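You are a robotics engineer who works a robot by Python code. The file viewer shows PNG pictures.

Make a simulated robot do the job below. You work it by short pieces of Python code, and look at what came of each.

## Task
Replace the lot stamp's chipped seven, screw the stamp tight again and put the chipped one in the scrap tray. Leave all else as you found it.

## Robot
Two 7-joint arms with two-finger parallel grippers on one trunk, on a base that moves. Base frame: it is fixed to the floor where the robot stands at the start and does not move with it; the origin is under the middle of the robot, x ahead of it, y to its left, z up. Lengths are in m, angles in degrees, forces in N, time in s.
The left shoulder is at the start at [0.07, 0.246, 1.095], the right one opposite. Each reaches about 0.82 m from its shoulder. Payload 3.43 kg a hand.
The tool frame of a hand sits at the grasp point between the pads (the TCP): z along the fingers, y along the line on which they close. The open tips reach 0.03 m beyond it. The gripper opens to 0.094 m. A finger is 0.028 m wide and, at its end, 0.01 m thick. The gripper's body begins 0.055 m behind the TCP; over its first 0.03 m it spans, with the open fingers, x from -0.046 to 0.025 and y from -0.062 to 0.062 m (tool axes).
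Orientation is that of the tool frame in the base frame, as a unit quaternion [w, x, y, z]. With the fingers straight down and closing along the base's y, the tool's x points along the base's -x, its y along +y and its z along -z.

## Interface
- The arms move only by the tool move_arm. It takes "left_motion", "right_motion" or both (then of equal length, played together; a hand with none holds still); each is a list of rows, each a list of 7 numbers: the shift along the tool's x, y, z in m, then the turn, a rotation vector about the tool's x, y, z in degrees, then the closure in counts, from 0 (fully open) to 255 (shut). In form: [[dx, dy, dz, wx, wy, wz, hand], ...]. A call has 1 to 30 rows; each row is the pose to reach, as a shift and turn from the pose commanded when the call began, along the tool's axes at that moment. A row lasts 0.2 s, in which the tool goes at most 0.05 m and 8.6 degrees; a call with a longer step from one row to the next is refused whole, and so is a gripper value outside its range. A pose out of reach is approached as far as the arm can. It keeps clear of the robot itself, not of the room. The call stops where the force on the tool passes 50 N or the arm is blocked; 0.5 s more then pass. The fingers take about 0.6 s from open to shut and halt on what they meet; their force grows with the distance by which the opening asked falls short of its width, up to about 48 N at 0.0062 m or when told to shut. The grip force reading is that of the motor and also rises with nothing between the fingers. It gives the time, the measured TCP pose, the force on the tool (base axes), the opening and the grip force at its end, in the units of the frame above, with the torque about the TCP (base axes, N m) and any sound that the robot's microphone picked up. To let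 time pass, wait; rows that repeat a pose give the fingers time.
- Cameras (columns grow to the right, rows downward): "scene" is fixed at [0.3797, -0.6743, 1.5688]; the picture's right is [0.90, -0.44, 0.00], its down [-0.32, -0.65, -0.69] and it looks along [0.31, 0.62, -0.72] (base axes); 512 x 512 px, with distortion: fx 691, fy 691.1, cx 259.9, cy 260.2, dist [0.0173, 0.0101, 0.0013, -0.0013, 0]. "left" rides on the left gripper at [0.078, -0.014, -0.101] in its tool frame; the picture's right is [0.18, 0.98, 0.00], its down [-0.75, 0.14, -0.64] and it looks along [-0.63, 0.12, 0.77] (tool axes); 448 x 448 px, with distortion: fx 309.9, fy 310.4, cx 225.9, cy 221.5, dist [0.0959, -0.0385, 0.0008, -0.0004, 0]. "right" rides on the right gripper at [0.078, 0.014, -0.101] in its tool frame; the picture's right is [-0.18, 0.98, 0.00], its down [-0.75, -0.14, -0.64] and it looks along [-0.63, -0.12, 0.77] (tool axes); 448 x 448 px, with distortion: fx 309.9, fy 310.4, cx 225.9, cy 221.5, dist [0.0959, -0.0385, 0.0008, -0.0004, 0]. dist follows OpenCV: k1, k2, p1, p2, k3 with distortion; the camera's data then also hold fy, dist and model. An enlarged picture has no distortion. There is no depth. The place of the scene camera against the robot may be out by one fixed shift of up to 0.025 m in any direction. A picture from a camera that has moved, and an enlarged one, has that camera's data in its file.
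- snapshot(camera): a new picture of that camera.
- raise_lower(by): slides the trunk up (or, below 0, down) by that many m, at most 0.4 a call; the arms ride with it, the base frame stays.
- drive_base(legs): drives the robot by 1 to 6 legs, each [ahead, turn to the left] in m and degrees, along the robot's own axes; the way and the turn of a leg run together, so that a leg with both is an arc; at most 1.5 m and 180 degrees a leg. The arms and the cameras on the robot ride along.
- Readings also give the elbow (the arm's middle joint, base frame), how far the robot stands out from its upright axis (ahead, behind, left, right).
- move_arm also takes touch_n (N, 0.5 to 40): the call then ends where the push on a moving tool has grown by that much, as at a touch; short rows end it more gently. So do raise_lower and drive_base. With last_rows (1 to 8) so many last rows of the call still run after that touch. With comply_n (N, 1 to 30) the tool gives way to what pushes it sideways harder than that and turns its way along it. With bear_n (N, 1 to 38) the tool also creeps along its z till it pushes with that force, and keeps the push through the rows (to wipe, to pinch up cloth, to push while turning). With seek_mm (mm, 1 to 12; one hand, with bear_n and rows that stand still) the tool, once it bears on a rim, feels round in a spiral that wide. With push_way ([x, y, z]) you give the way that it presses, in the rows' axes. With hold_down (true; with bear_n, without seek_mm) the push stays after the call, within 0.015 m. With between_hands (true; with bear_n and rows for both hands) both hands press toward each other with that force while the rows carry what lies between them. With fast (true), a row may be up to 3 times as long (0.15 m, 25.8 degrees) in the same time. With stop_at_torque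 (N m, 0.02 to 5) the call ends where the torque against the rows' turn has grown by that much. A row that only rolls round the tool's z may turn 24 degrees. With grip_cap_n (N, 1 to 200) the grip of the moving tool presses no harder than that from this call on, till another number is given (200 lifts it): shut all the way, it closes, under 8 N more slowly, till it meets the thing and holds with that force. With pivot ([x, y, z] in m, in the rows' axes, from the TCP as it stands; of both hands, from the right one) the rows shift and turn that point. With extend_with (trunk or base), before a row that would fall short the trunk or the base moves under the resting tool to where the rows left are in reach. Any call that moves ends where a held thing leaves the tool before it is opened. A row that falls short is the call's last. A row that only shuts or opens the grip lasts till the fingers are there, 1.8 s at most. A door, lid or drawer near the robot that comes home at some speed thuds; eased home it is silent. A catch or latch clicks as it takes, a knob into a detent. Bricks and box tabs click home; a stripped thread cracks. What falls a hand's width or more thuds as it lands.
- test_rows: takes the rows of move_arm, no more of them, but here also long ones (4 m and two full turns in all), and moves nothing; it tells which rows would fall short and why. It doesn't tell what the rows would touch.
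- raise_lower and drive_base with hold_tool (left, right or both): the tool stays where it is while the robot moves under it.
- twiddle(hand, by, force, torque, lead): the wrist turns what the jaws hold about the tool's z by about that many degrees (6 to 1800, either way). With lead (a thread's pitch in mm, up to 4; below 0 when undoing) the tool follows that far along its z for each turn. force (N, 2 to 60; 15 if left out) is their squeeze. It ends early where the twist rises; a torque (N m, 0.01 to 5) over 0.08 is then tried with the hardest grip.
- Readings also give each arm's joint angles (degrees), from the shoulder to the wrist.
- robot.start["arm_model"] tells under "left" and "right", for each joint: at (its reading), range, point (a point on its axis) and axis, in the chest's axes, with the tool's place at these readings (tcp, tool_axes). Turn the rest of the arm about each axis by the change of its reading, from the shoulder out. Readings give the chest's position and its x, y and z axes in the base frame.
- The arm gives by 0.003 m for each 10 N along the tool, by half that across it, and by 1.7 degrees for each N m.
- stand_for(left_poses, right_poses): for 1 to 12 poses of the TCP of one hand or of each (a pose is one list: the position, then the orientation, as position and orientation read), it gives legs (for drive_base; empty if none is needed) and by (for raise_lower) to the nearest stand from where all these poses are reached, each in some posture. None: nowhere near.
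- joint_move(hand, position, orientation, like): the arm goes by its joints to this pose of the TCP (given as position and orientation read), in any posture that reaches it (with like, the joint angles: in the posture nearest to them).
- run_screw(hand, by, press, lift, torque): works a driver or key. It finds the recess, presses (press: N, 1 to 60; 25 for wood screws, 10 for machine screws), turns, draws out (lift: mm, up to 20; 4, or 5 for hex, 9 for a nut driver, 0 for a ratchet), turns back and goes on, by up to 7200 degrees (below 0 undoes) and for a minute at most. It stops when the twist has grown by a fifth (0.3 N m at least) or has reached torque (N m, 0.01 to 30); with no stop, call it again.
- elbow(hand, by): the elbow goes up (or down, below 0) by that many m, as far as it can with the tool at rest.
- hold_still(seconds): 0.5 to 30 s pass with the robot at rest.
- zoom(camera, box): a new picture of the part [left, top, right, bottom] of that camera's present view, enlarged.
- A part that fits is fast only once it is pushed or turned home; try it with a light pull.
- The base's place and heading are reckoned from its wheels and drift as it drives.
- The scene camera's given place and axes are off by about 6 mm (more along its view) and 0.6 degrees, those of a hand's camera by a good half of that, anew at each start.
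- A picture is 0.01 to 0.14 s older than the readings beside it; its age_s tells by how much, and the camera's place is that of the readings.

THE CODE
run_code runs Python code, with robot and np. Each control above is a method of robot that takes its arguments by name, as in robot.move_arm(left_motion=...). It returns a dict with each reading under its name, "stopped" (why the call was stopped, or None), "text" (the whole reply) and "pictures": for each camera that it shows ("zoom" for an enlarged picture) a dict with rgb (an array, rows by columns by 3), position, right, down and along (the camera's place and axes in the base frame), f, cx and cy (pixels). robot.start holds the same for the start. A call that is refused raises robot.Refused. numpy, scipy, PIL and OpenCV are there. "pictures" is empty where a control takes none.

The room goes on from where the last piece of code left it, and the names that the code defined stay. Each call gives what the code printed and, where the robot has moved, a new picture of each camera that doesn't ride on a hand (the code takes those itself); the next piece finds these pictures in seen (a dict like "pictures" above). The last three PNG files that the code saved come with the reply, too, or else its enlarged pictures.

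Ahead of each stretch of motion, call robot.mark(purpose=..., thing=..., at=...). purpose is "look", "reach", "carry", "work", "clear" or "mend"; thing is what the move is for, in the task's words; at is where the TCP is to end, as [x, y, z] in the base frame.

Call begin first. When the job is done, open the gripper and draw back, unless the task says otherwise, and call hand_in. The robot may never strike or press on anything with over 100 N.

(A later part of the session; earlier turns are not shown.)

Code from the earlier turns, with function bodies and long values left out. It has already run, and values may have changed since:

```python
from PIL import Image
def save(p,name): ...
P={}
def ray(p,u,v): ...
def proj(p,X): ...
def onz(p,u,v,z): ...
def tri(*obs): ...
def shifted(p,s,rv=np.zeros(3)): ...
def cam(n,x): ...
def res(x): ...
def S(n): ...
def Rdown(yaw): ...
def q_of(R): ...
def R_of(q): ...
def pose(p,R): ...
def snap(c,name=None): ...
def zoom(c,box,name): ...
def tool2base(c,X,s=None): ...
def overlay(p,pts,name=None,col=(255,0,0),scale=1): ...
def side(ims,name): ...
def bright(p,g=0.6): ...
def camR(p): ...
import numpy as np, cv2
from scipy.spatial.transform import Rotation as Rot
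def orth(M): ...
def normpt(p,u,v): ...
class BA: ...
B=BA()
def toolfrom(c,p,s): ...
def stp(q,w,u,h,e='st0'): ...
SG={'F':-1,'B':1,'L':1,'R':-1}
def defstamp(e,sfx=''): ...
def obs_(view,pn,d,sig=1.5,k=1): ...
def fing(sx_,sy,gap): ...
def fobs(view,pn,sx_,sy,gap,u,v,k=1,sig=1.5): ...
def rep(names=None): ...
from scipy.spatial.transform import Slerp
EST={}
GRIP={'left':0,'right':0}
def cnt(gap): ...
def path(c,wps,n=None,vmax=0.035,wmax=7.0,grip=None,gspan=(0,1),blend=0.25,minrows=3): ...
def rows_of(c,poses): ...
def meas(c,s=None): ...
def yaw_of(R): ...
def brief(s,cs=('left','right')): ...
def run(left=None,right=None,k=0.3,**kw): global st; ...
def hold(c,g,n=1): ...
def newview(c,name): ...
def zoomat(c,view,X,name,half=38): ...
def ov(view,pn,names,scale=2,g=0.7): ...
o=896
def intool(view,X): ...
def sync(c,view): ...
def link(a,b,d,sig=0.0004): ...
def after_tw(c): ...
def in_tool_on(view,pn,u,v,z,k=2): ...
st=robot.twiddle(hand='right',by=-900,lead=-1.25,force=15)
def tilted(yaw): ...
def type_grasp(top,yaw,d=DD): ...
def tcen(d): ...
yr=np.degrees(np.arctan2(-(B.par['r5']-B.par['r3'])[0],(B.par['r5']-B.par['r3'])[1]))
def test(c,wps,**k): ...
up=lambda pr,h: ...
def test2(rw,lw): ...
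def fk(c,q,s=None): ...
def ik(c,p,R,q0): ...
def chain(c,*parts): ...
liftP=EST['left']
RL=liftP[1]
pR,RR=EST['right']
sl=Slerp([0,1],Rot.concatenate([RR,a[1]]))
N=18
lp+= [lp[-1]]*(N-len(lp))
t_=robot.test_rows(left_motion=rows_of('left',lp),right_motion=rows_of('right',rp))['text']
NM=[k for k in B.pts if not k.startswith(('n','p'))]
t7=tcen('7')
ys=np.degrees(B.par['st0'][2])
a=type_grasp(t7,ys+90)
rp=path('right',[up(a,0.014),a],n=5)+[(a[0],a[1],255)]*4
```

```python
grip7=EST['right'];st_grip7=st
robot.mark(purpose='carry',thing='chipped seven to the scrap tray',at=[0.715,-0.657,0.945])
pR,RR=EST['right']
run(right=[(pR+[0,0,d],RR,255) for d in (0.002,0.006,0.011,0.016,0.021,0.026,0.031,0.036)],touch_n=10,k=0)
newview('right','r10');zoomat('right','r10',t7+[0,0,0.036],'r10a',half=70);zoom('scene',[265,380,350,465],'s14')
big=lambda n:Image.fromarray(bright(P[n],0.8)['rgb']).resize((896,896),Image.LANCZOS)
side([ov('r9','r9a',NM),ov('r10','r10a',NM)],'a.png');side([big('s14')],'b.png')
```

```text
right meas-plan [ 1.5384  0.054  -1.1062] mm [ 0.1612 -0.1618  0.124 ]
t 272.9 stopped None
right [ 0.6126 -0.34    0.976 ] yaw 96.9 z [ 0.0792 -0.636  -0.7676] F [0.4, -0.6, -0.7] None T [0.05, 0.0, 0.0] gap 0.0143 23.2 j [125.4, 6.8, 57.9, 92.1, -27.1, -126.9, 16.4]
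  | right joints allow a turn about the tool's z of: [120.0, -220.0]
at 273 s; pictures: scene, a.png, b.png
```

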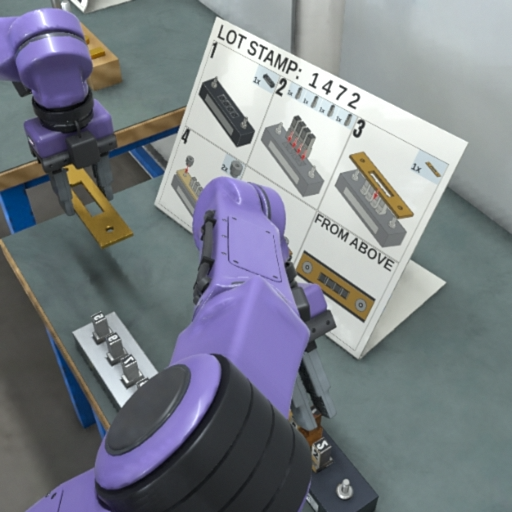

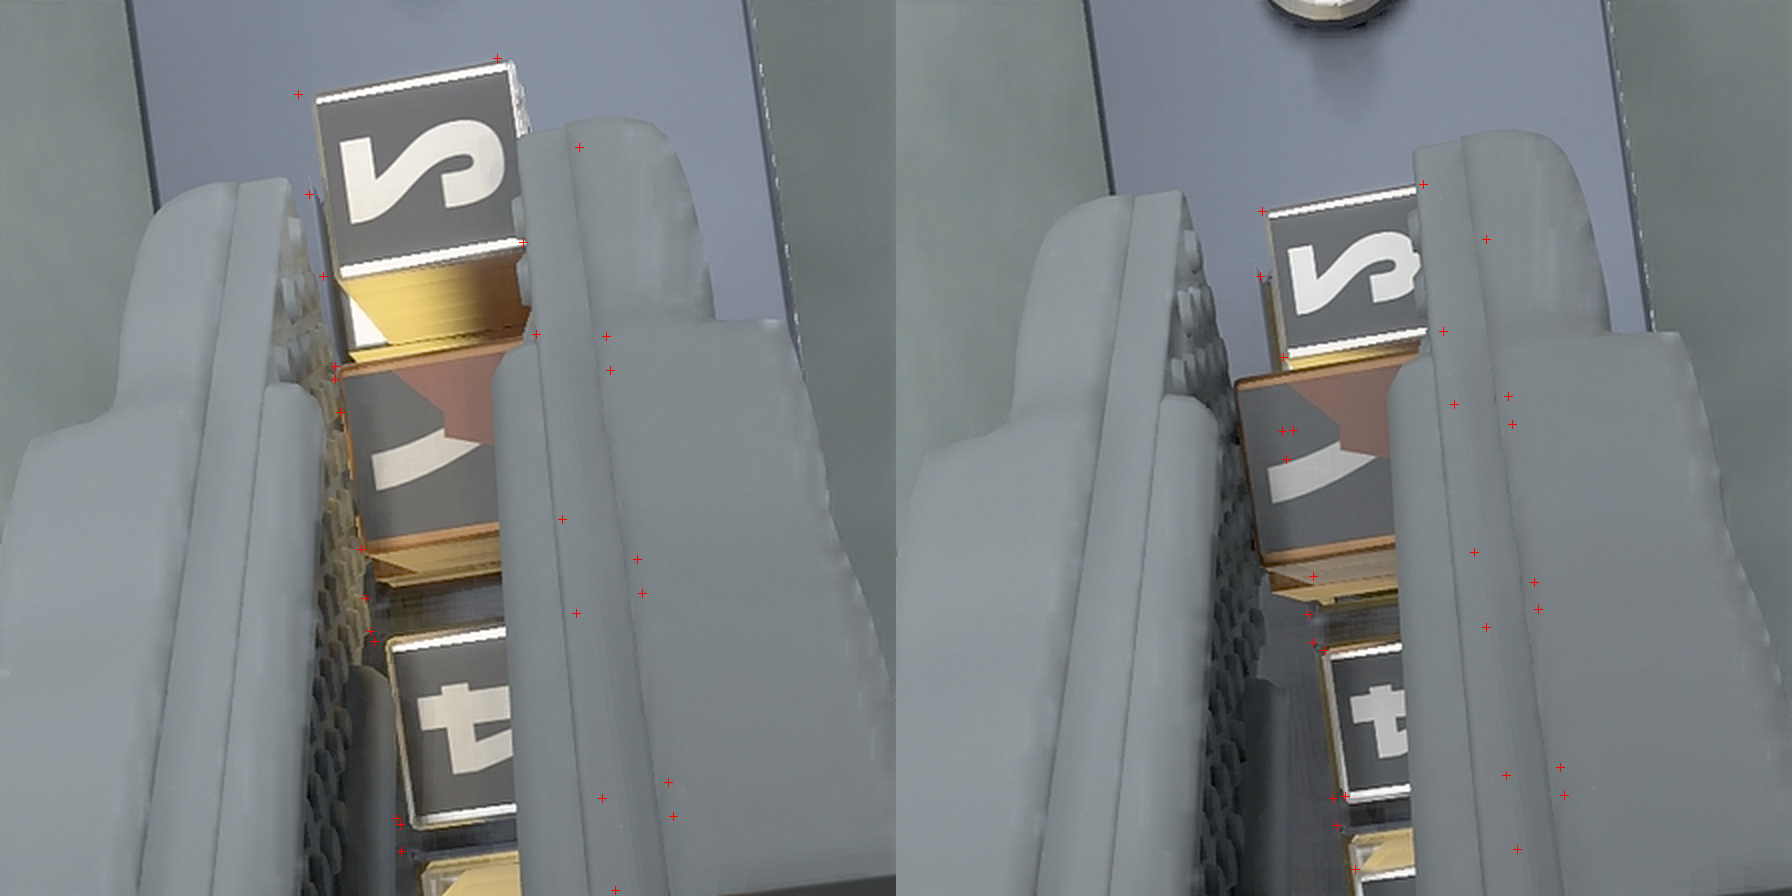

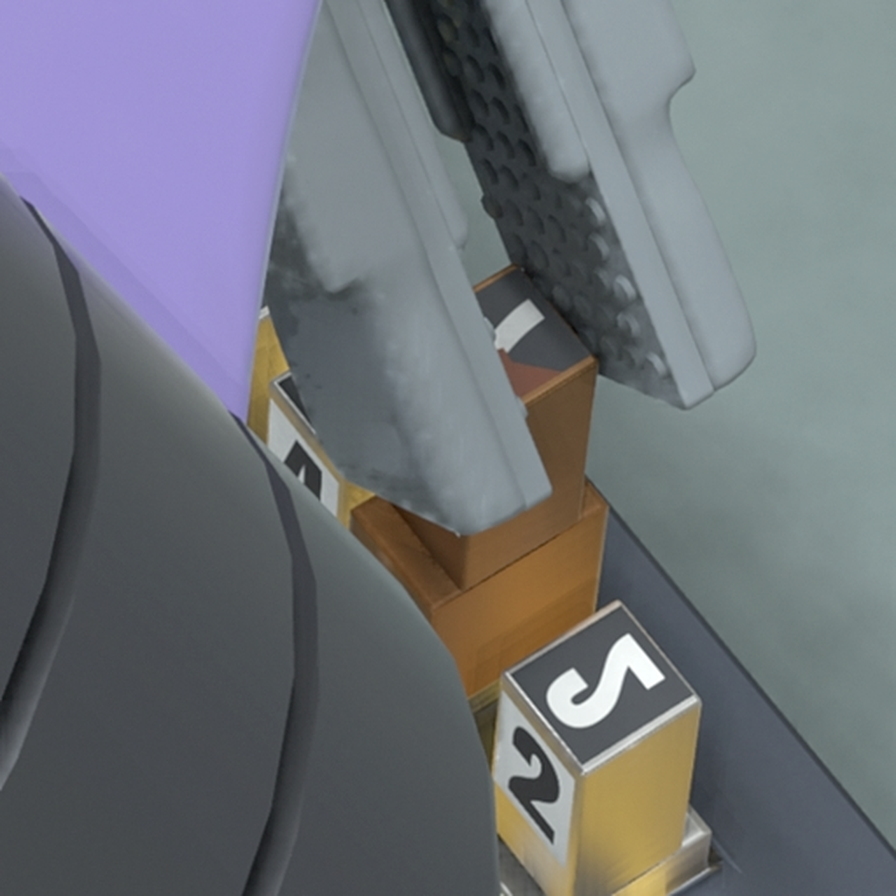

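```python
pp=B.pic('r2',P['r2']);rim=np.array([onz(pp,u,v,0.881) for u,v in ((224,229),(317,175),(352,228),(265,268))]);print(rim,rim.mean(0))
tc=rim.mean(0)[:2]+[-0.008,0.006]
pR,RR=EST['right']
d=type_grasp(np.r_[tc,0.851+0.003+0.052+0.007],180)
rp=chain('right',([(pR+[0,0,0.032],RR),(type_grasp([0.64,-0.45,0.995],125)),(type_grasp([tc[0]-0.005,tc[1]+0.02,0.975],170)),up(d,0.03),d],dict(n=18)))
t_=robot.test_rows(right_motion=rows_of('right',rp))['text'];print(t_)
if t_.startswith('every'):
    run(right=rp)
    newview('right','r11');save(P['r11'],'r11.png')
    pR,RR=EST['right']
    run(right=[(pR-[0,0,d_],RR,255) for d_ in (0.002,0.004,0.005,0.006,0.007,0.008,0.009,0.010,0.011,0.012,0.013)],touch_n=2.5)
```

```text
[[ 0.708  -0.7503  0.881 ]
 [ 0.6433 -0.6186  0.881 ]
 [ 0.7416 -0.5723  0.881 ]
 [ 0.8025 -0.7027  0.881 ]] [ 0.7238 -0.661   0.881 ]
every row is in reach
right meas-plan [ 4.2207  0.571  -0.8518] mm [0.     0.0142 0.    ]
t 277.1 stopped None
right [ 0.7094 -0.6544  0.933 ] yaw -180.0 z [ 0.6426  0.     -0.7662] F [-0.1, -0.6, -1.1] None T [0.02, 0.01, 0.02] gap 0.0143 22.8 j [100.4, 81.1, 78.2, 106.7, -92.1, -61.2, -132.0]
  | right joints allow a turn about the tool's z of: [300.0, -40.0]
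right meas-plan [ 0.8545 -0.3003  8.6037] mm [ 0.0392 -0.137  -0.1077]
t 278.8 stopped stopped in row 6 (right hand): the force on the tool changed by as much as was asked; the commanded pose now lies on the row's line, as far along as the tool got
right [ 0.7073 -0.6551  0.9292] yaw 179.9 z [ 0.6446 -0.0007 -0.7646] F [0.0, 0.1, 1.1] None T [0.06, -0.05, -0.01] gap 0.0143 22.9 j [100.2, 81.4, 77.7, 107.0, -92.6, -60.4, -132.0]
  | right joints allow a turn about the tool's z of: [300.0, -40.0]
  | stopped in row 6 (right hand): the force on the tool changed by as much as was asked; the commanded pose now lies on the row's line, as far along as the tool got
at 279 s; pictures: scene, r11.png
```

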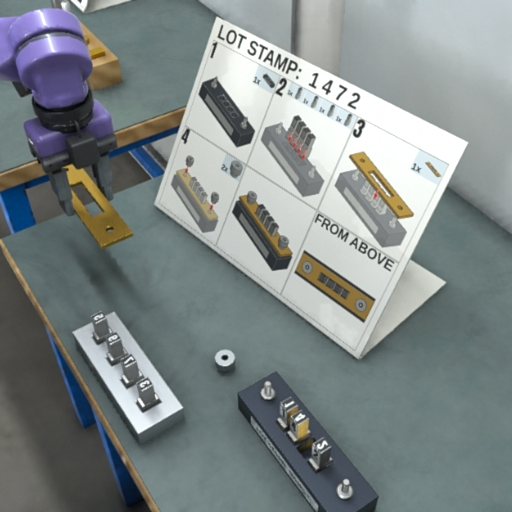

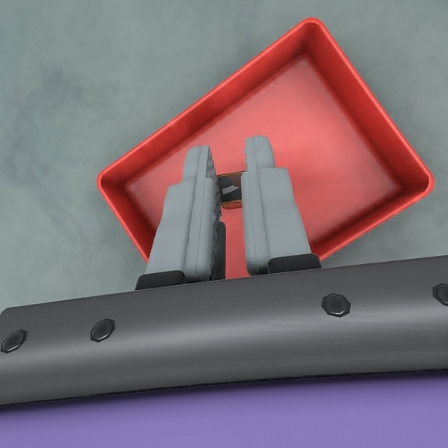

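```python
zoom('scene',[265,390,350,475],'s15');zoom('scene',[90,335,175,420],'s16')
robot.mark(purpose='clear',thing='chipped seven in the scrap tray',at=[0.70,-0.64,0.985])
pR,RR=EST['right']
rp=[(pR,RR,cnt(0.021)),(pR,RR,cnt(0.03))];GRIP['right']=cnt(0.03)
rp+=path('right',[(pR+[0,0,0.025],RR),(pR+[-0.006,0.012,0.056],tilted(186))],n=5)
run(right=rp)
newview('right','r12');save(P['r12'],'r12.png')
side([ov('s','s15',NM,scale=2),overlay(B.pic('s',P['s16']),[B.par['r7'],B.par['r3']],scale=2)],'a.png')
```

```text
right meas-plan [0.7 0.3 0.4] mm [-0.0515 -0.1747  0.1989]
t 281.0 stopped None
right [ 0.702  -0.6428  0.9856] yaw -173.8 z [ 0.6414  0.0687 -0.7642] F [0.5, -0.1, -0.2] None T [0.0, 0.0, -0.03] gap 0.0303 0.1 j [105.8, 82.1, 80.6, 107.6, -81.5, -67.5, -139.7]
  | right joints allow a turn about the tool's z of: [310.0, -30.0]
at 281 s; pictures: scene, r12.png
```

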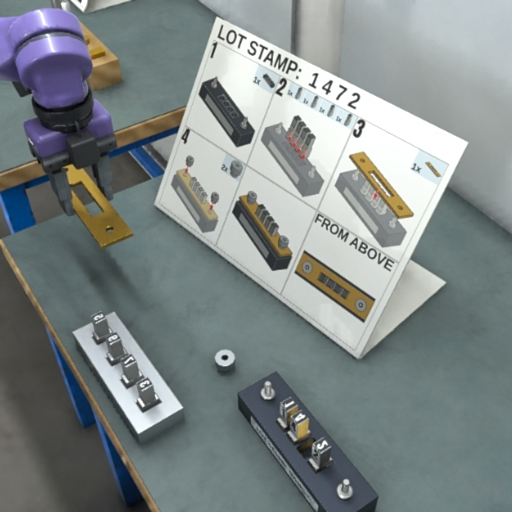

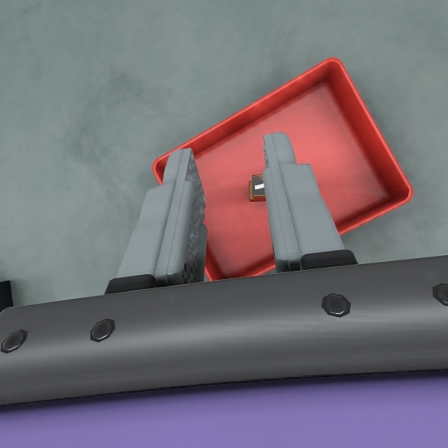

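View /workdir/runs/start0/a.png

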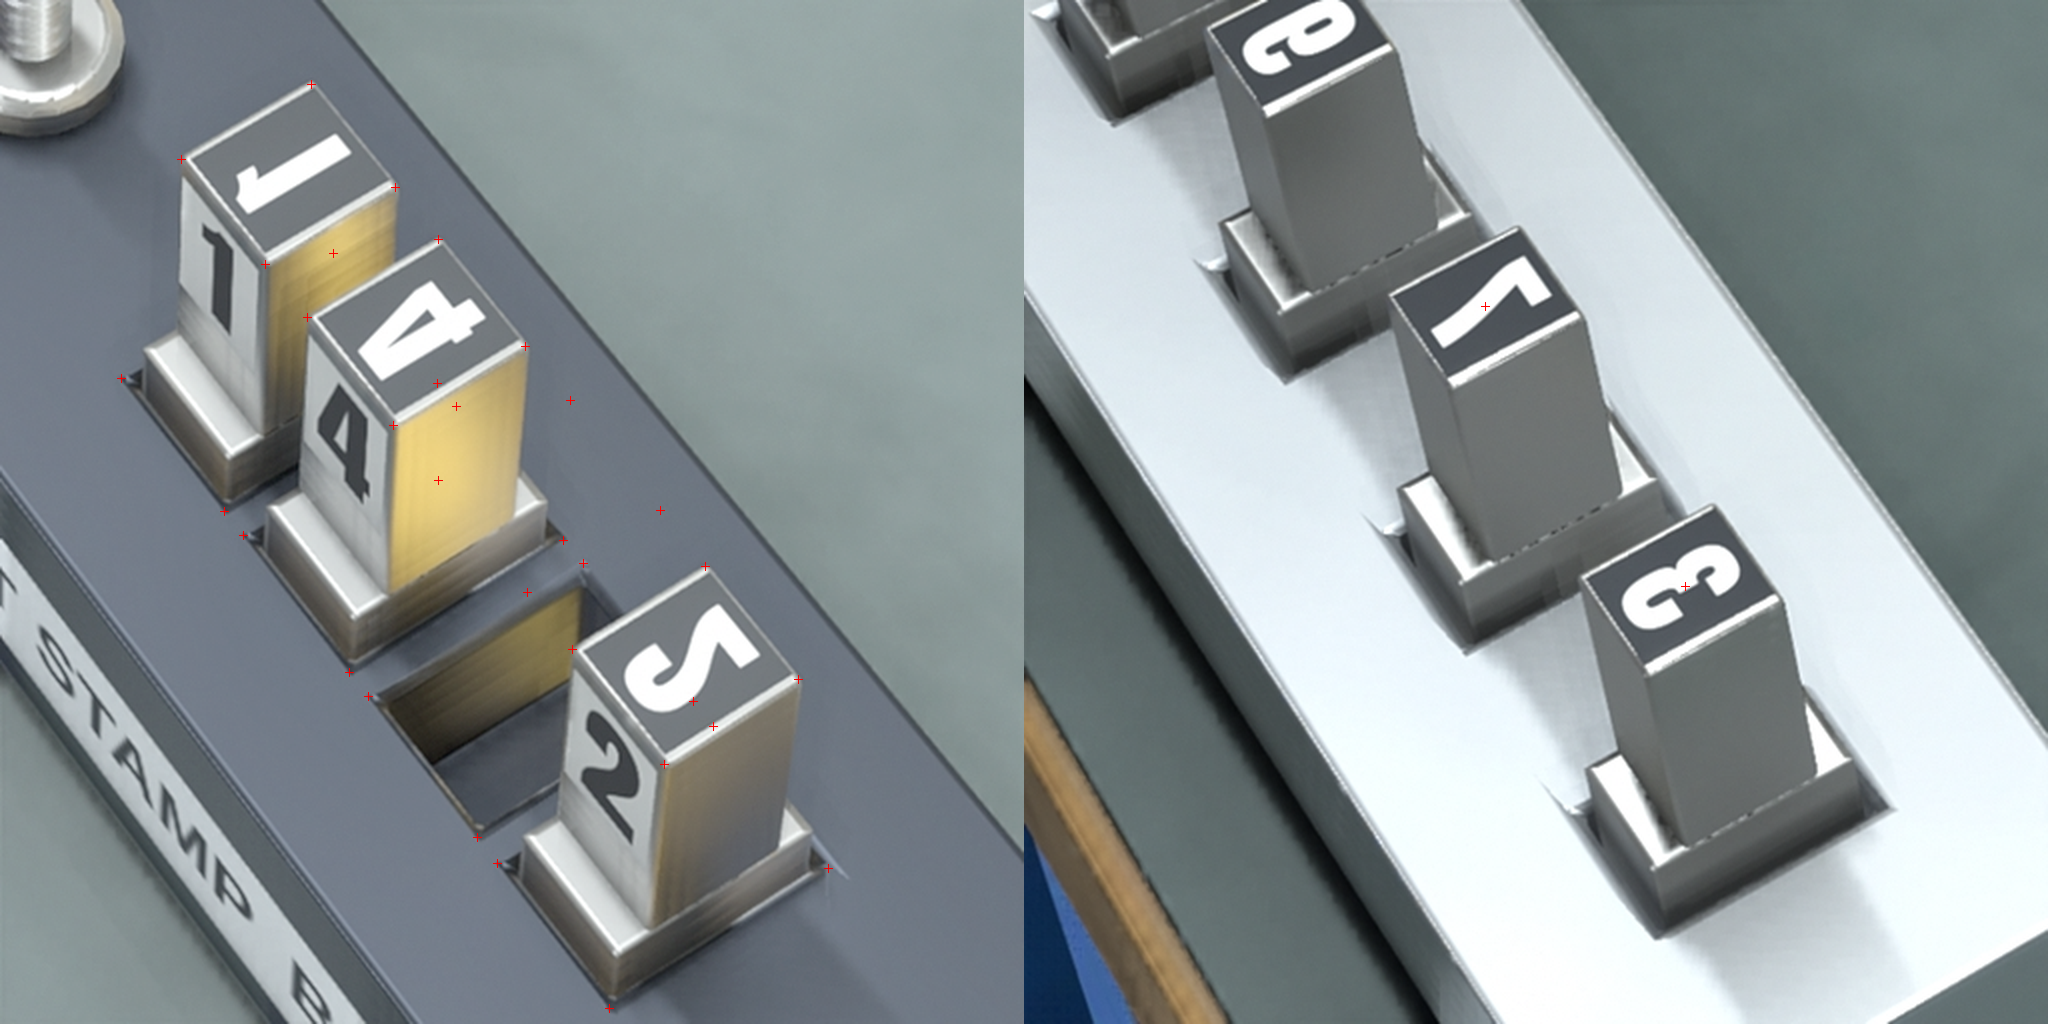

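```python
B.add('yr7',np.radians(yr))
def rkp(q,w,u,key='r7'):
    a=q['yr7'][0];return q[key]+np.array([w*np.cos(a)-u*np.sin(a),w*np.sin(a)+u*np.cos(a),0])
for key in ('r7','r3','r6'):
  for f in 'FB':
    for s_ in 'LR': B.pts[key+f+s_]=lambda q,f=f,s_=s_,key=key:rkp(q,SG[f]*q['tb'][0],SG[s_]*q['ta'][0],key)
O=1024
obs_('s','s16',dict(r7FL=(1389-O,294),r7BL=(1520-O,227),r7BR=(1586-O,319),r7FR=(1453-O,388),r3FL=(1581-O,576),r3BL=(1715-O,504),r3BR=(1784-O,600),r3FR=(1649-O,674)),k=2)
B.solve();rep(['r7','yr7'])
r7=B.par['r7'].copy();yr=np.degrees(B.par['yr7'][0]);b=type_grasp(r7,yr+270)
robot.mark(purpose='reach',thing='spare seven in the rack',at=list(b[0]))
rp=path('right',[(np.array([0.62,-0.46,1.005]),tilted(220)),(b[0]+[0.02,-0.045,0.05],tilted(yr+260)),up(b,0.022)],n=18,grip=cnt(0.028))
t_=robot.test_rows(right_motion=rows_of('right',rp+[(b[0],b[1],0)]))['text'];print(t_)
if t_.startswith('every'):
    run(right=rp)
    newview('right','r13');save(P['r13'],'r13.png');zoomat('right','r13',r7,'r13a',half=70)
    RN=[k for k in B.pts if k[0]=='r']
    side([ov('r13','r13a',RN)],'a13.png')
```

```text
rms 0.47 cost 59.7
r7 [ 0.4706 -0.1701  0.9144] [0.0005 0.0007 0.001 ]
yr7 [0.1436] [0.012]
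every row is in reach
right meas-plan [-3.3589  1.2124  0.9456] mm [-0.2976  0.2886  0.1733]
t 285.1 stopped None
right [ 0.4688 -0.1794  0.9582] yaw -81.6 z [-0.0978  0.6319 -0.7689] F [0.1, 0.1, 0.3] None T [-0.02, -0.02, 0.01] gap 0.0283 0.1 j [84.5, 35.3, 98.9, 125.4, -64.1, -68.2, -172.5]
  | right joints allow a turn about the tool's z of: [360.0, 0.0]
at 285 s; pictures: scene, r13.png, a13.png
```

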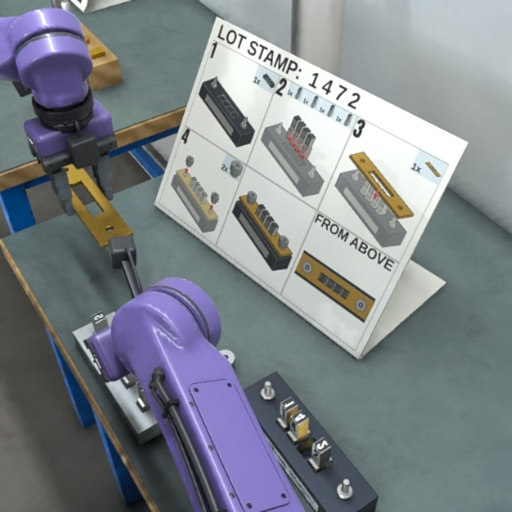

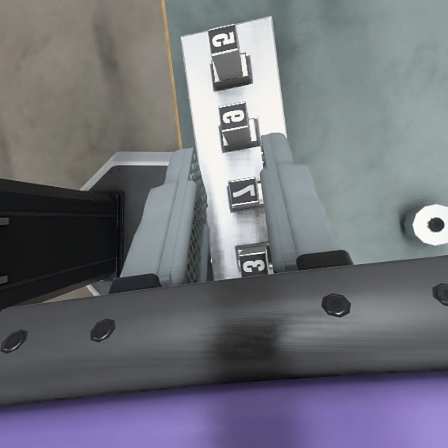

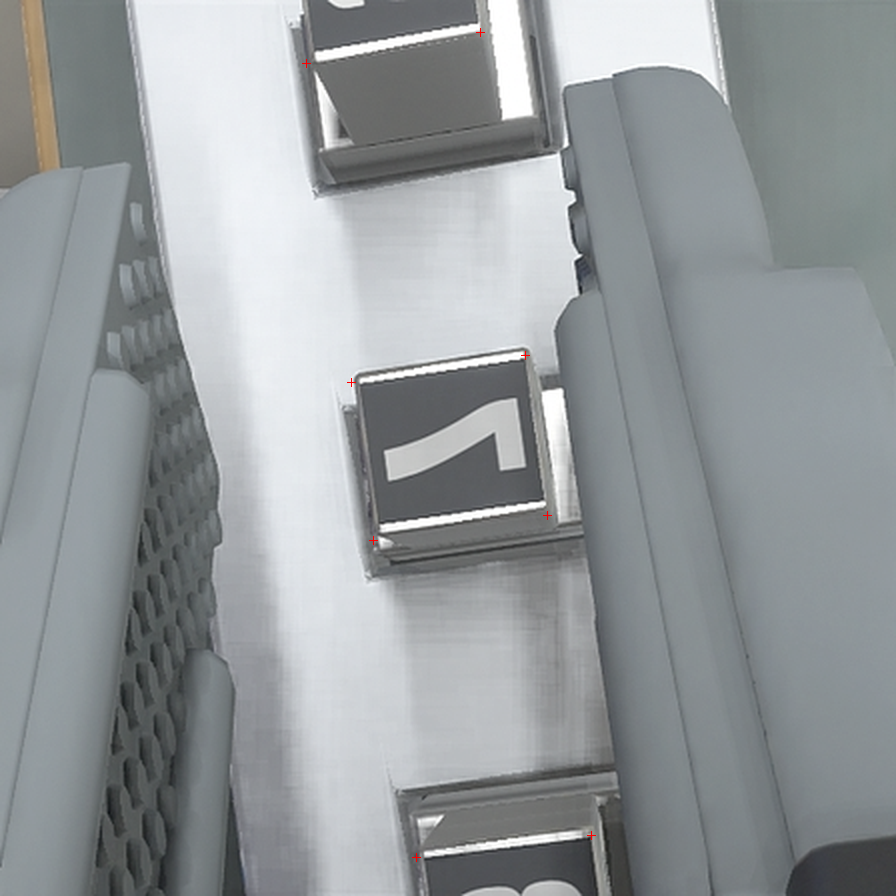

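```python
obs_('r13','r13a',dict(r7FL=(354,376),r7BL=(529,347),r7FR=(377,535),r7BR=(552,508),r6FR=(313,63),r6BR=(486,31),r3FL=(421,855),r3BL=(598,832)),k=2)
B.extra.append(lambda q:[(q['r7'][2]-q['r3'][2])/.0002,(q['r7'][2]-q['r6'][2])/.0002])
B.solve();rep(['r7','yr7','v_r13']);sync('right','r13')
r7=B.par['r7'].copy();yr=np.degrees(B.par['yr7'][0]);b=type_grasp(r7,yr+270);print(b[0],EST['right'][0],yr)
rp=path('right',[up(b,0.014),b],n=5)+[(b[0],b[1],255)]*4
run(right=rp,grip_cap_n=25,k=0)
newview('right','r14');zoom('right',[165,125,305,265],'r14a')
def same_box(pn,ref,k=2):
    # resample picture pn into the pixel grid of the enlarged picture ref
    a,r_=P[pn],P[ref];s=r_['f']/a['f']*k
    M=np.array([[s,0,(r_['cx']+.5)*k-.5-s*a['cx']],[0,s,(r_['cy']+.5)*k-.5-s*a['cy']]])
    return Image.fromarray(cv2.warpAffine(bright(a,0.8)['rgb'],M,(448*k,448*k),flags=cv2.INTER_CUBIC))
side([same_box('r9a','r9a'),same_box('r14a','r9a')],'a14.png')
```

```text
rms 0.47 cost 61.1
r7 [ 0.4707 -0.1698  0.9145] [0.0004 0.0004 0.0008]
yr7 [0.146] [0.0077]
v_r13 [-0.0003 -0.0002 -0.0002 -0.      0.0001 -0.0002] [0.0004 0.0004 0.0006 0.0015 0.0015 0.0015]
[ 0.4723 -0.1804  0.9353] [ 0.4696 -0.1798  0.9575] 8.365907738055105
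right meas-plan [ 1.4387  0.1504 -0.8185] mm [0.1171 0.2143 0.0791]
t 288.0 stopped None
right [ 0.4737 -0.1802  0.9345] yaw -81.6 z [-0.0973  0.6374 -0.7644] F [-0.7, -0.4, 0.6] [0.08, 0.28, -0.13] T [0.03, 0.02, -0.01] gap 0.0141 25.1 j [75.6, 35.1, 102.9, 125.2, -68.9, -71.7, -172.7]
  | right joints allow a turn about the tool's z of: [360.0, 0.0]
at 288 s; pictures: scene, a14.png
```

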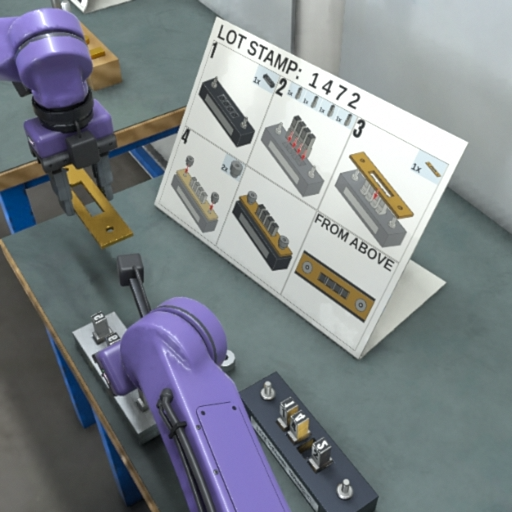

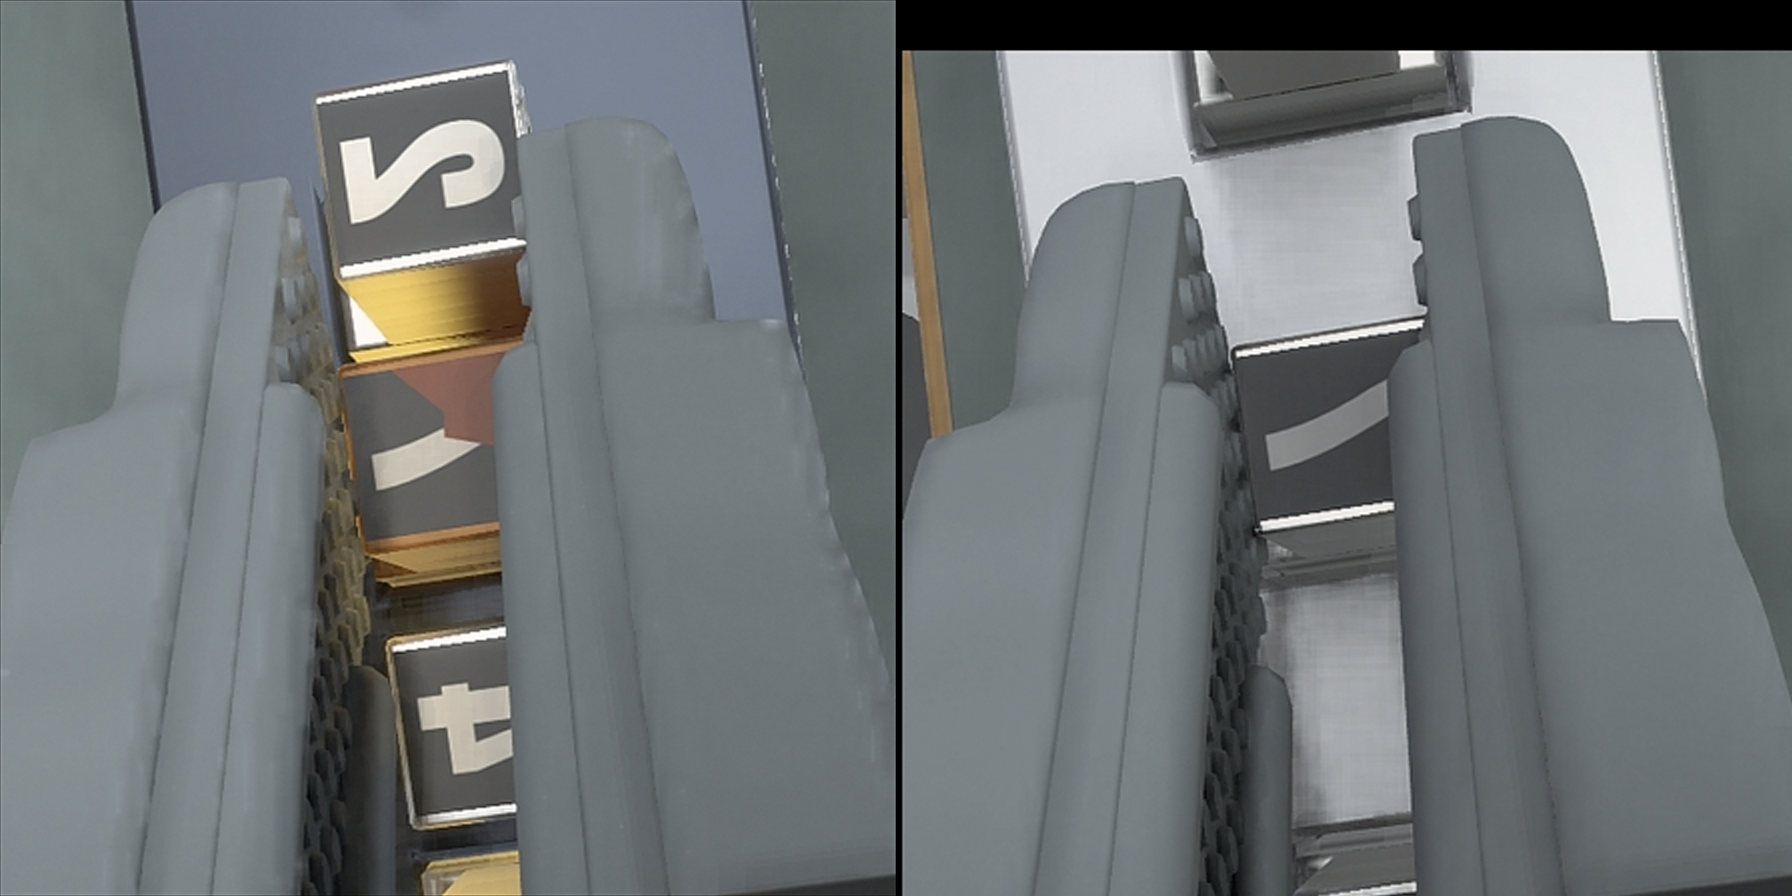

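```python
pR,RR=EST['right']
a=type_grasp(t7,ys+90)
robot.mark(purpose='carry',thing='spare seven into the empty pocket',at=list(a[0]))
run(right=[(pR+[0,0,d],RR,255) for d in (0.002,0.007,0.014,0.022,0.031,0.04)],k=0.2)
print(st['right_finger_gap'])
pre=(a[0]+[0,0.0012,0.059],a[1])
wp=[type_grasp([0.485,-0.19,0.985],250),type_grasp([0.53,-0.25,0.995],200),type_grasp([0.58,-0.315,0.995],145),type_grasp([0.608,-0.346,0.987],106),pre]
rp=path('right',wp,n=25)
t_=robot.test_rows(right_motion=rows_of('right',rp))['text'];print(t_)
if t_.startswith('every') and st['right_finger_gap']>0.012 and not st['stopped']:
    run(right=rp)
    newview('right','r15');zoom('right',[165,125,305,265],'r15a');zoom('right',[180,60,290,170],'r15b');zoom('scene',[265,365,365,465],'s17')
    side([ov('r15','r15a',NM),ov('r15','r15b',NM)],'a15.png');side([ov('s','s17',NM)],'b15.png')
```

```text
right meas-plan [ 1.9387  0.3504 -0.1185] mm [0.1171 0.2143 0.0791]
t 289.7 stopped None
right [ 0.4742 -0.18    0.9752] yaw -81.6 z [-0.0973  0.6374 -0.7644] F [0.2, 0.9, -1.0] None T [0.0, -0.01, 0.01] gap 0.0141 25.4 j [79.2, 34.5, 106.0, 125.0, -63.4, -75.0, -170.1]
  | right joints allow a turn about the tool's z of: [360.0, -10.0]
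0.0141
right hand would fall short: row 25 (row 25: joint 3, 7 at its end (1 is at the shoulder); short by 0.004 m and 187.0 degrees; another posture of the arm reaches the last pose; with extend_with the robot looks for a place from which the rows are in reach)
at 290 s; pictures: scene
```

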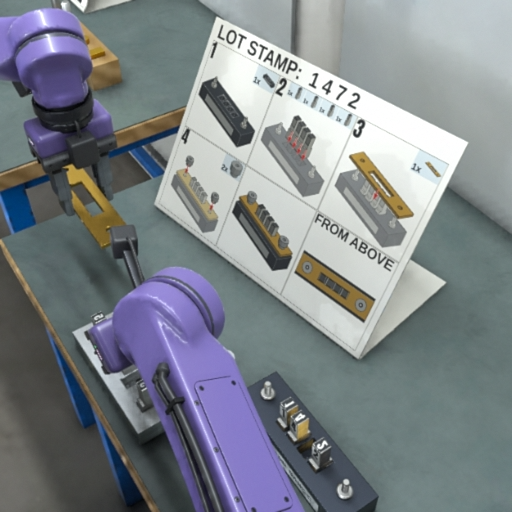

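```python
def rows_of(c,poses):
    p0,R0=EST[c];rows=[];prev=np.zeros(3)
    for p,R,g in poses:
        v=(R0.inv()*R).as_rotvec(degrees=True);n=np.linalg.norm(v)
        if n>90:
            w=v*(n-360)/n
            if np.linalg.norm(w-prev)<np.linalg.norm(v-prev): v=w
        prev=v;rows.append([float(x) for x in R0.inv().apply(p-p0)]+[float(x) for x in v]+[int(g)])
    return rows
t_=robot.test_rows(right_motion=rows_of('right',rp))['text'];print(t_)
if t_.startswith('every'):
    run(right=rp)
    newview('right','r15');zoom('right',[165,125,305,265],'r15a');zoom('right',[180,60,290,170],'r15b');zoom('scene',[265,365,365,465],'s17')
    side([ov('r15','r15a',NM),ov('r15','r15b',NM)],'a15.png');side([ov('s','s17',NM)],'b15.png')
```

```text
every row is in reach
right meas-plan [ 0.7384 -1.446   0.0938] mm [ 0.3515 -0.3309  0.1021]
t 295.2 stopped None
right [ 0.6118 -0.3403  1.0002] yaw 96.9 z [ 0.0812 -0.6335 -0.7695] F [-0.4, -1.1, -0.2] None T [0.02, 0.01, -0.05] gap 0.0141 25.6 j [132.6, 4.1, 53.4, 91.6, -23.4, -121.9, 9.8]
  | right joints allow a turn about the tool's z of: [100.0, -210.0]
at 295 s; pictures: scene, a15.png, b15.png
```

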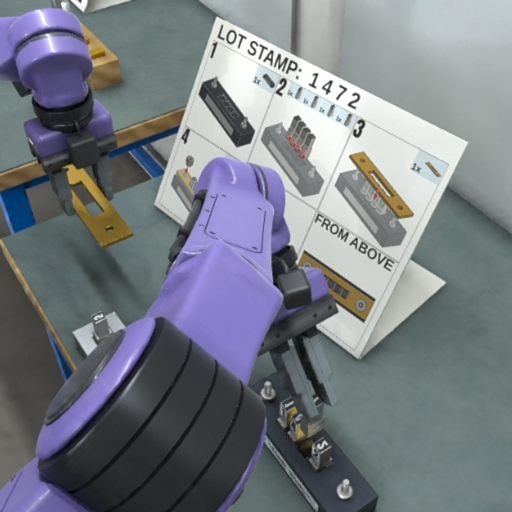

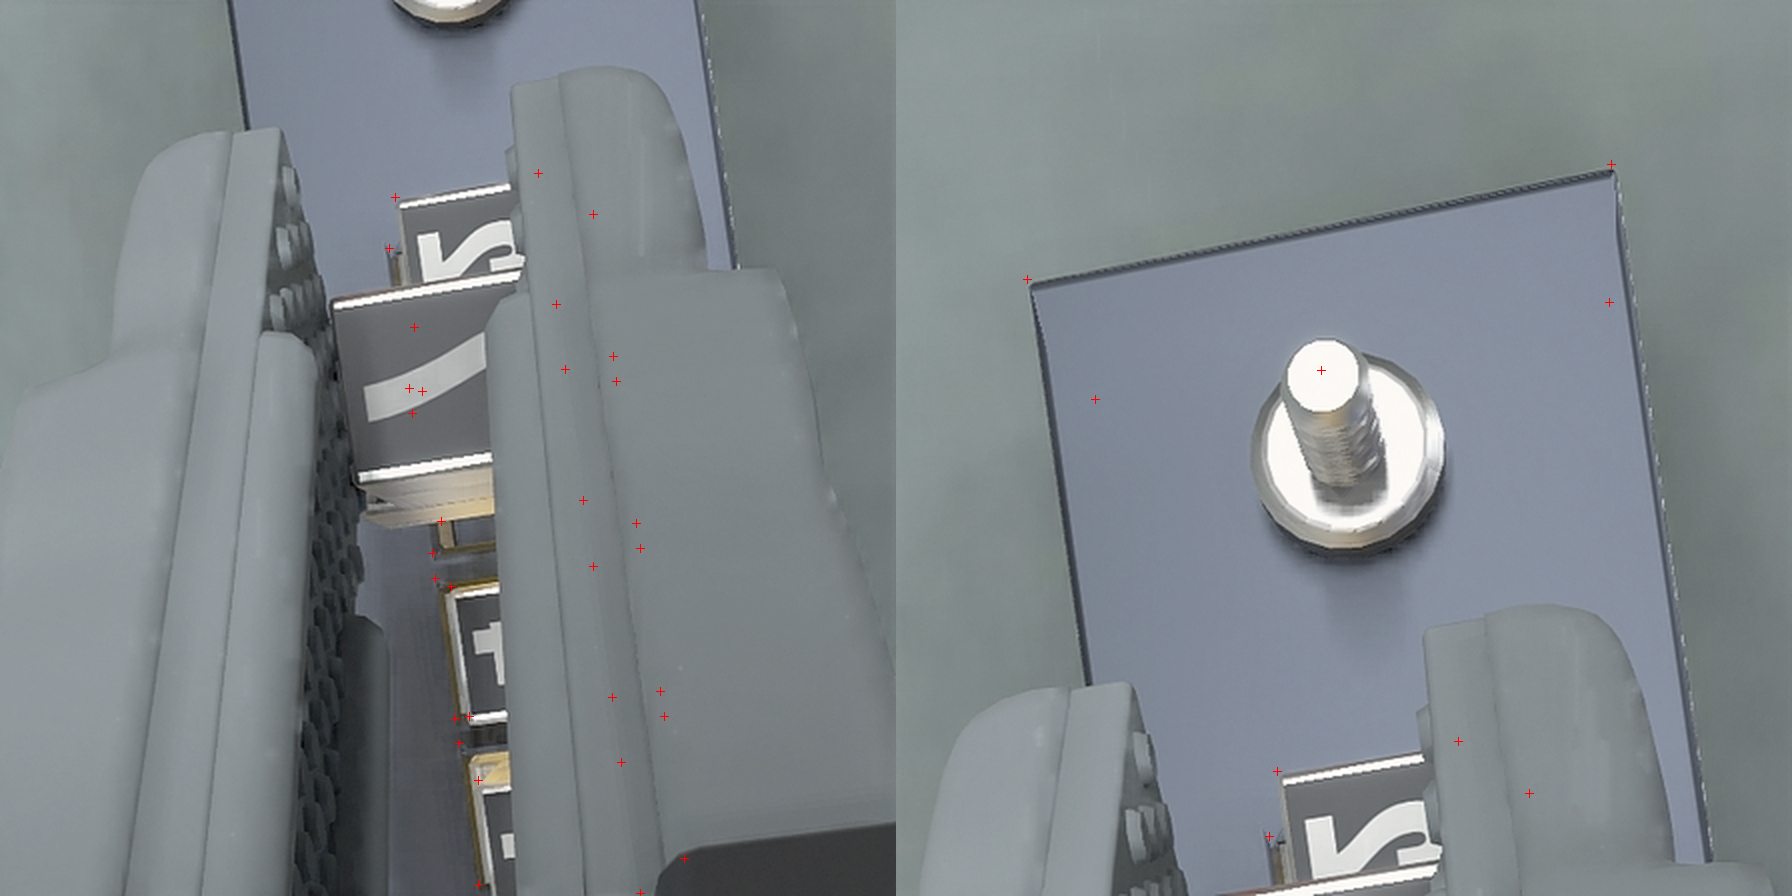

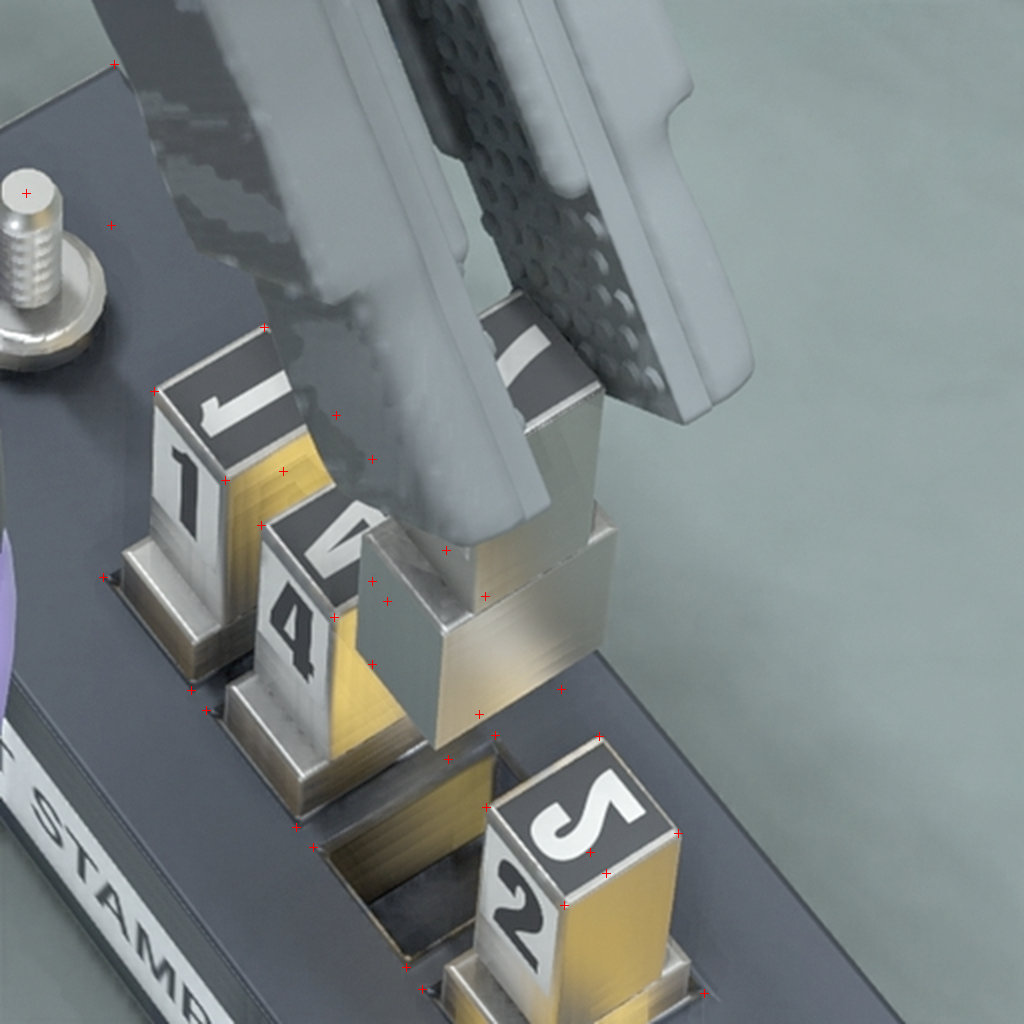

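```python
obs_('r15','r15b',dict(btBR=(1030-o,287),btFR=(1615-o,170),studR=(1324-o,376),t2BR=(1281-o,776)),k=2)
obs_('r15','r15a',dict(t4BL=(467,727),t4BR=(449,591)),k=2,sig=2)
B.add('hs',0.030);B.add('hl',0.052);B.add('fb',0.0103)
B.add('held',np.r_[t7+[0,0,0.059],0,0,0])
def heldp(q,w,u,h,key='held'):
    R=Rot.from_rotvec(q[key][3:])*Rot.from_euler('z',q['st0'][2]);return q[key][:3]+R.apply([w,u,h])
def defheld(key,pre):
  for f in 'FB':
    for s_ in 'LR':
        B.pts[pre+'t'+f+s_]=lambda q,f=f,s_=s_:heldp(q,SG[f]*q['tb'][0],SG[s_]*q['ta'][0],0,key)
        B.pts[pre+'s'+f+s_]=lambda q,f=f,s_=s_:heldp(q,SG[f]*q['fb'][0],SG[s_]*q['ta'][0],-q['hs'][0],key)
        B.pts[pre+'b'+f+s_]=lambda q,f=f,s_=s_:heldp(q,SG[f]*q['fb'][0],SG[s_]*q['ta'][0],-q['hl'][0],key)
defheld('held','h')
for i,d in enumerate('1472'):
    for f in 'FB':
        for s_ in 'LR': B.pts['sh'+d+f+s_]=lambda q,f=f,s_=s_,i=i:stp(q,SG[f]*q['fb'][0],(1.5-i)*q['pt'][0]+SG[s_]*q['ta'][0],q['Ht'][0]-q['hs'][0])
obs_('s','s17',dict(htBL=(518,289),htBR=(603,385),hsFL=(362,537),hsFR=(442,630),hsBR=(618,530),hbFL=(357,648),hbFR=(435,749),hbBR=(606,644),sh1FL=(123,555),sh1FR=(192,645),sh4FL=(227,685),sh4FR=(299,780),sh2FL=(444,965),sh2BR=(692,957)),k=2)
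obs_('r15','r15a',dict(htBR=(331,299),htBL=(356,483)),k=2)
obs_('r15','r15a',dict(hsBL=(367,516),hbBL=(386,528)),k=2,sig=3)
fobs('r15','r15a',1,-1,.0141,281,126,k=2);fobs('r15','r15a',1,1,.0141,510,85,k=2)
B.solve();rep(['held','hs','hl','fb','v_r15','st0'])
t7=stp(B.par,0,-0.5*B.par['pt'][0],B.par['Ht'][0])
foot=heldp(B.par,0,0,-B.par['hl'][0]);print('top',B.par['held'][:3]-t7,'foot',foot-t7,np.degrees(B.par['held'][3:]))
print('top in tool',intool('r15',B.par['held'][:3]),'design',a[1].inv().apply(tcen('7')-a[0]))
HN=[k for k in B.pts if k[0]=='h']
side([ov('r15','r15a',HN),ov('s','s17',HN)],'c15.png')
```

```text
rms 0.49 cost 71.6
held [ 0.6125 -0.3517  0.9789  0.0094 -0.0169 -0.0059] [0.0003 0.0003 0.0007 0.0082 0.0065 0.0103]
hs [0.0296] [0.0003]
hl [0.0525] [0.0008]
fb [0.011] [0.0001]
v_r15 [ 0.0001 -0.0004 -0.0002 -0.0006 -0.0003  0.0004] [0.0003 0.0003 0.0005 0.0014 0.0014 0.0014]
st0 [ 0.6112 -0.3406  0.1176] [0.0002 0.0002 0.0012]
top [ 0.0001 -0.0012  0.0586] foot [ 0.001  -0.0007  0.0061] [ 0.5365 -0.9659 -0.3402]
top in tool [-0.0045  0.0002  0.0235] design [-0.0052 -0.      0.0227]
at 295 s; pictures: c15.png
```

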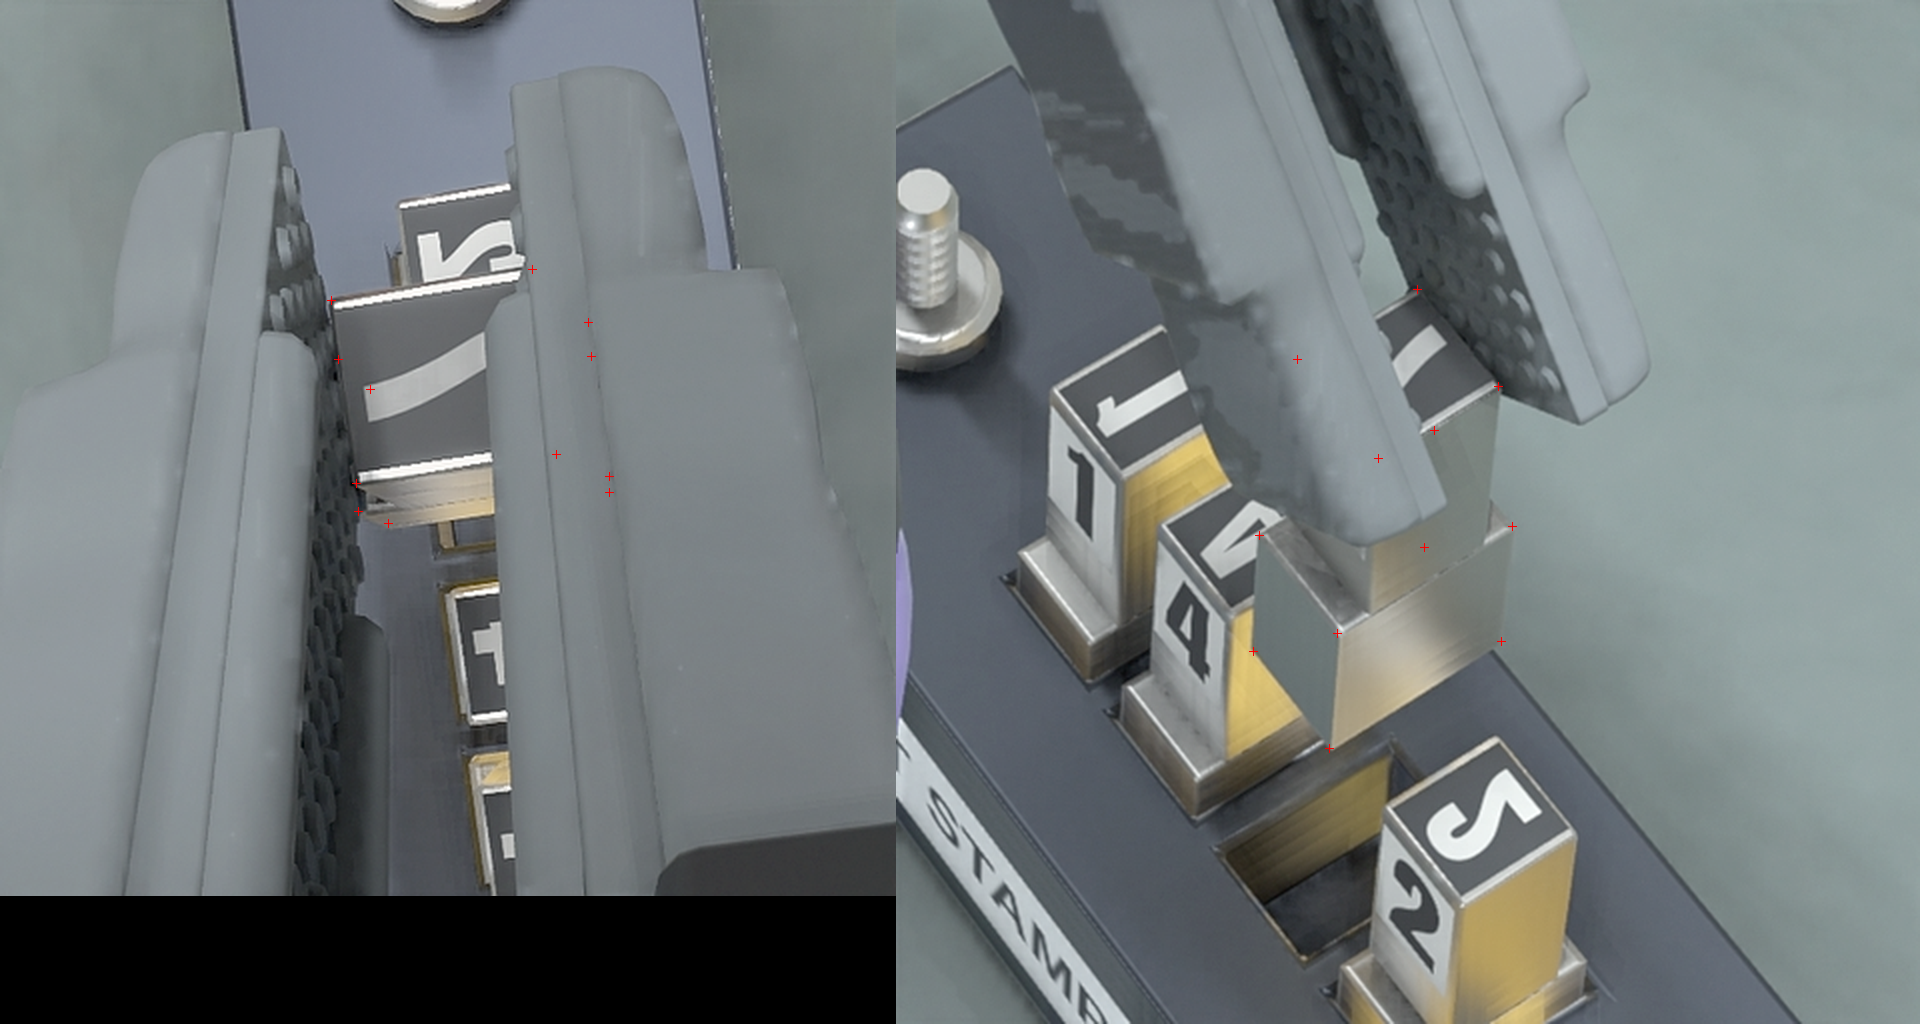

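```python
sync('right','r15');pR,RR=EST['right']
tg=pR+[-0.0005,0.0010,-0.039]
rp=path('right',[(np.r_[tg[:2],pR[2]-0.006],RR),(tg,RR)],n=6)
run(right=rp,touch_n=4,k=0)
newview('right','r16');zoom('right',[165,125,305,265],'r16a');zoom('right',[180,40,290,150],'r16b');zoom('scene',[265,390,350,475],'s18')
side([ov('r16','r16a',NM),ov('r16','r16b',NM)],'a16.png');side([ov('s','s18',[k for k in NM if k.startswith('k7')])],'b16.png')
```

```text
right meas-plan [0.4189 1.1432 0.374 ] mm [ 0.0563 -0.0767 -0.051 ]
t 297.4 stopped None
right [ 0.6111 -0.338   0.9613] yaw 96.8 z [ 0.0795 -0.635  -0.7684] F [0.6, 1.2, -0.8] None T [-0.02, 0.01, 0.0] gap 0.0141 25.1 j [128.7, 3.0, 51.9, 92.5, -28.2, -117.2, 10.3]
  | right joints allow a turn about the tool's z of: [90.0, -220.0]
at 297 s; pictures: scene, a16.png, b16.png
```

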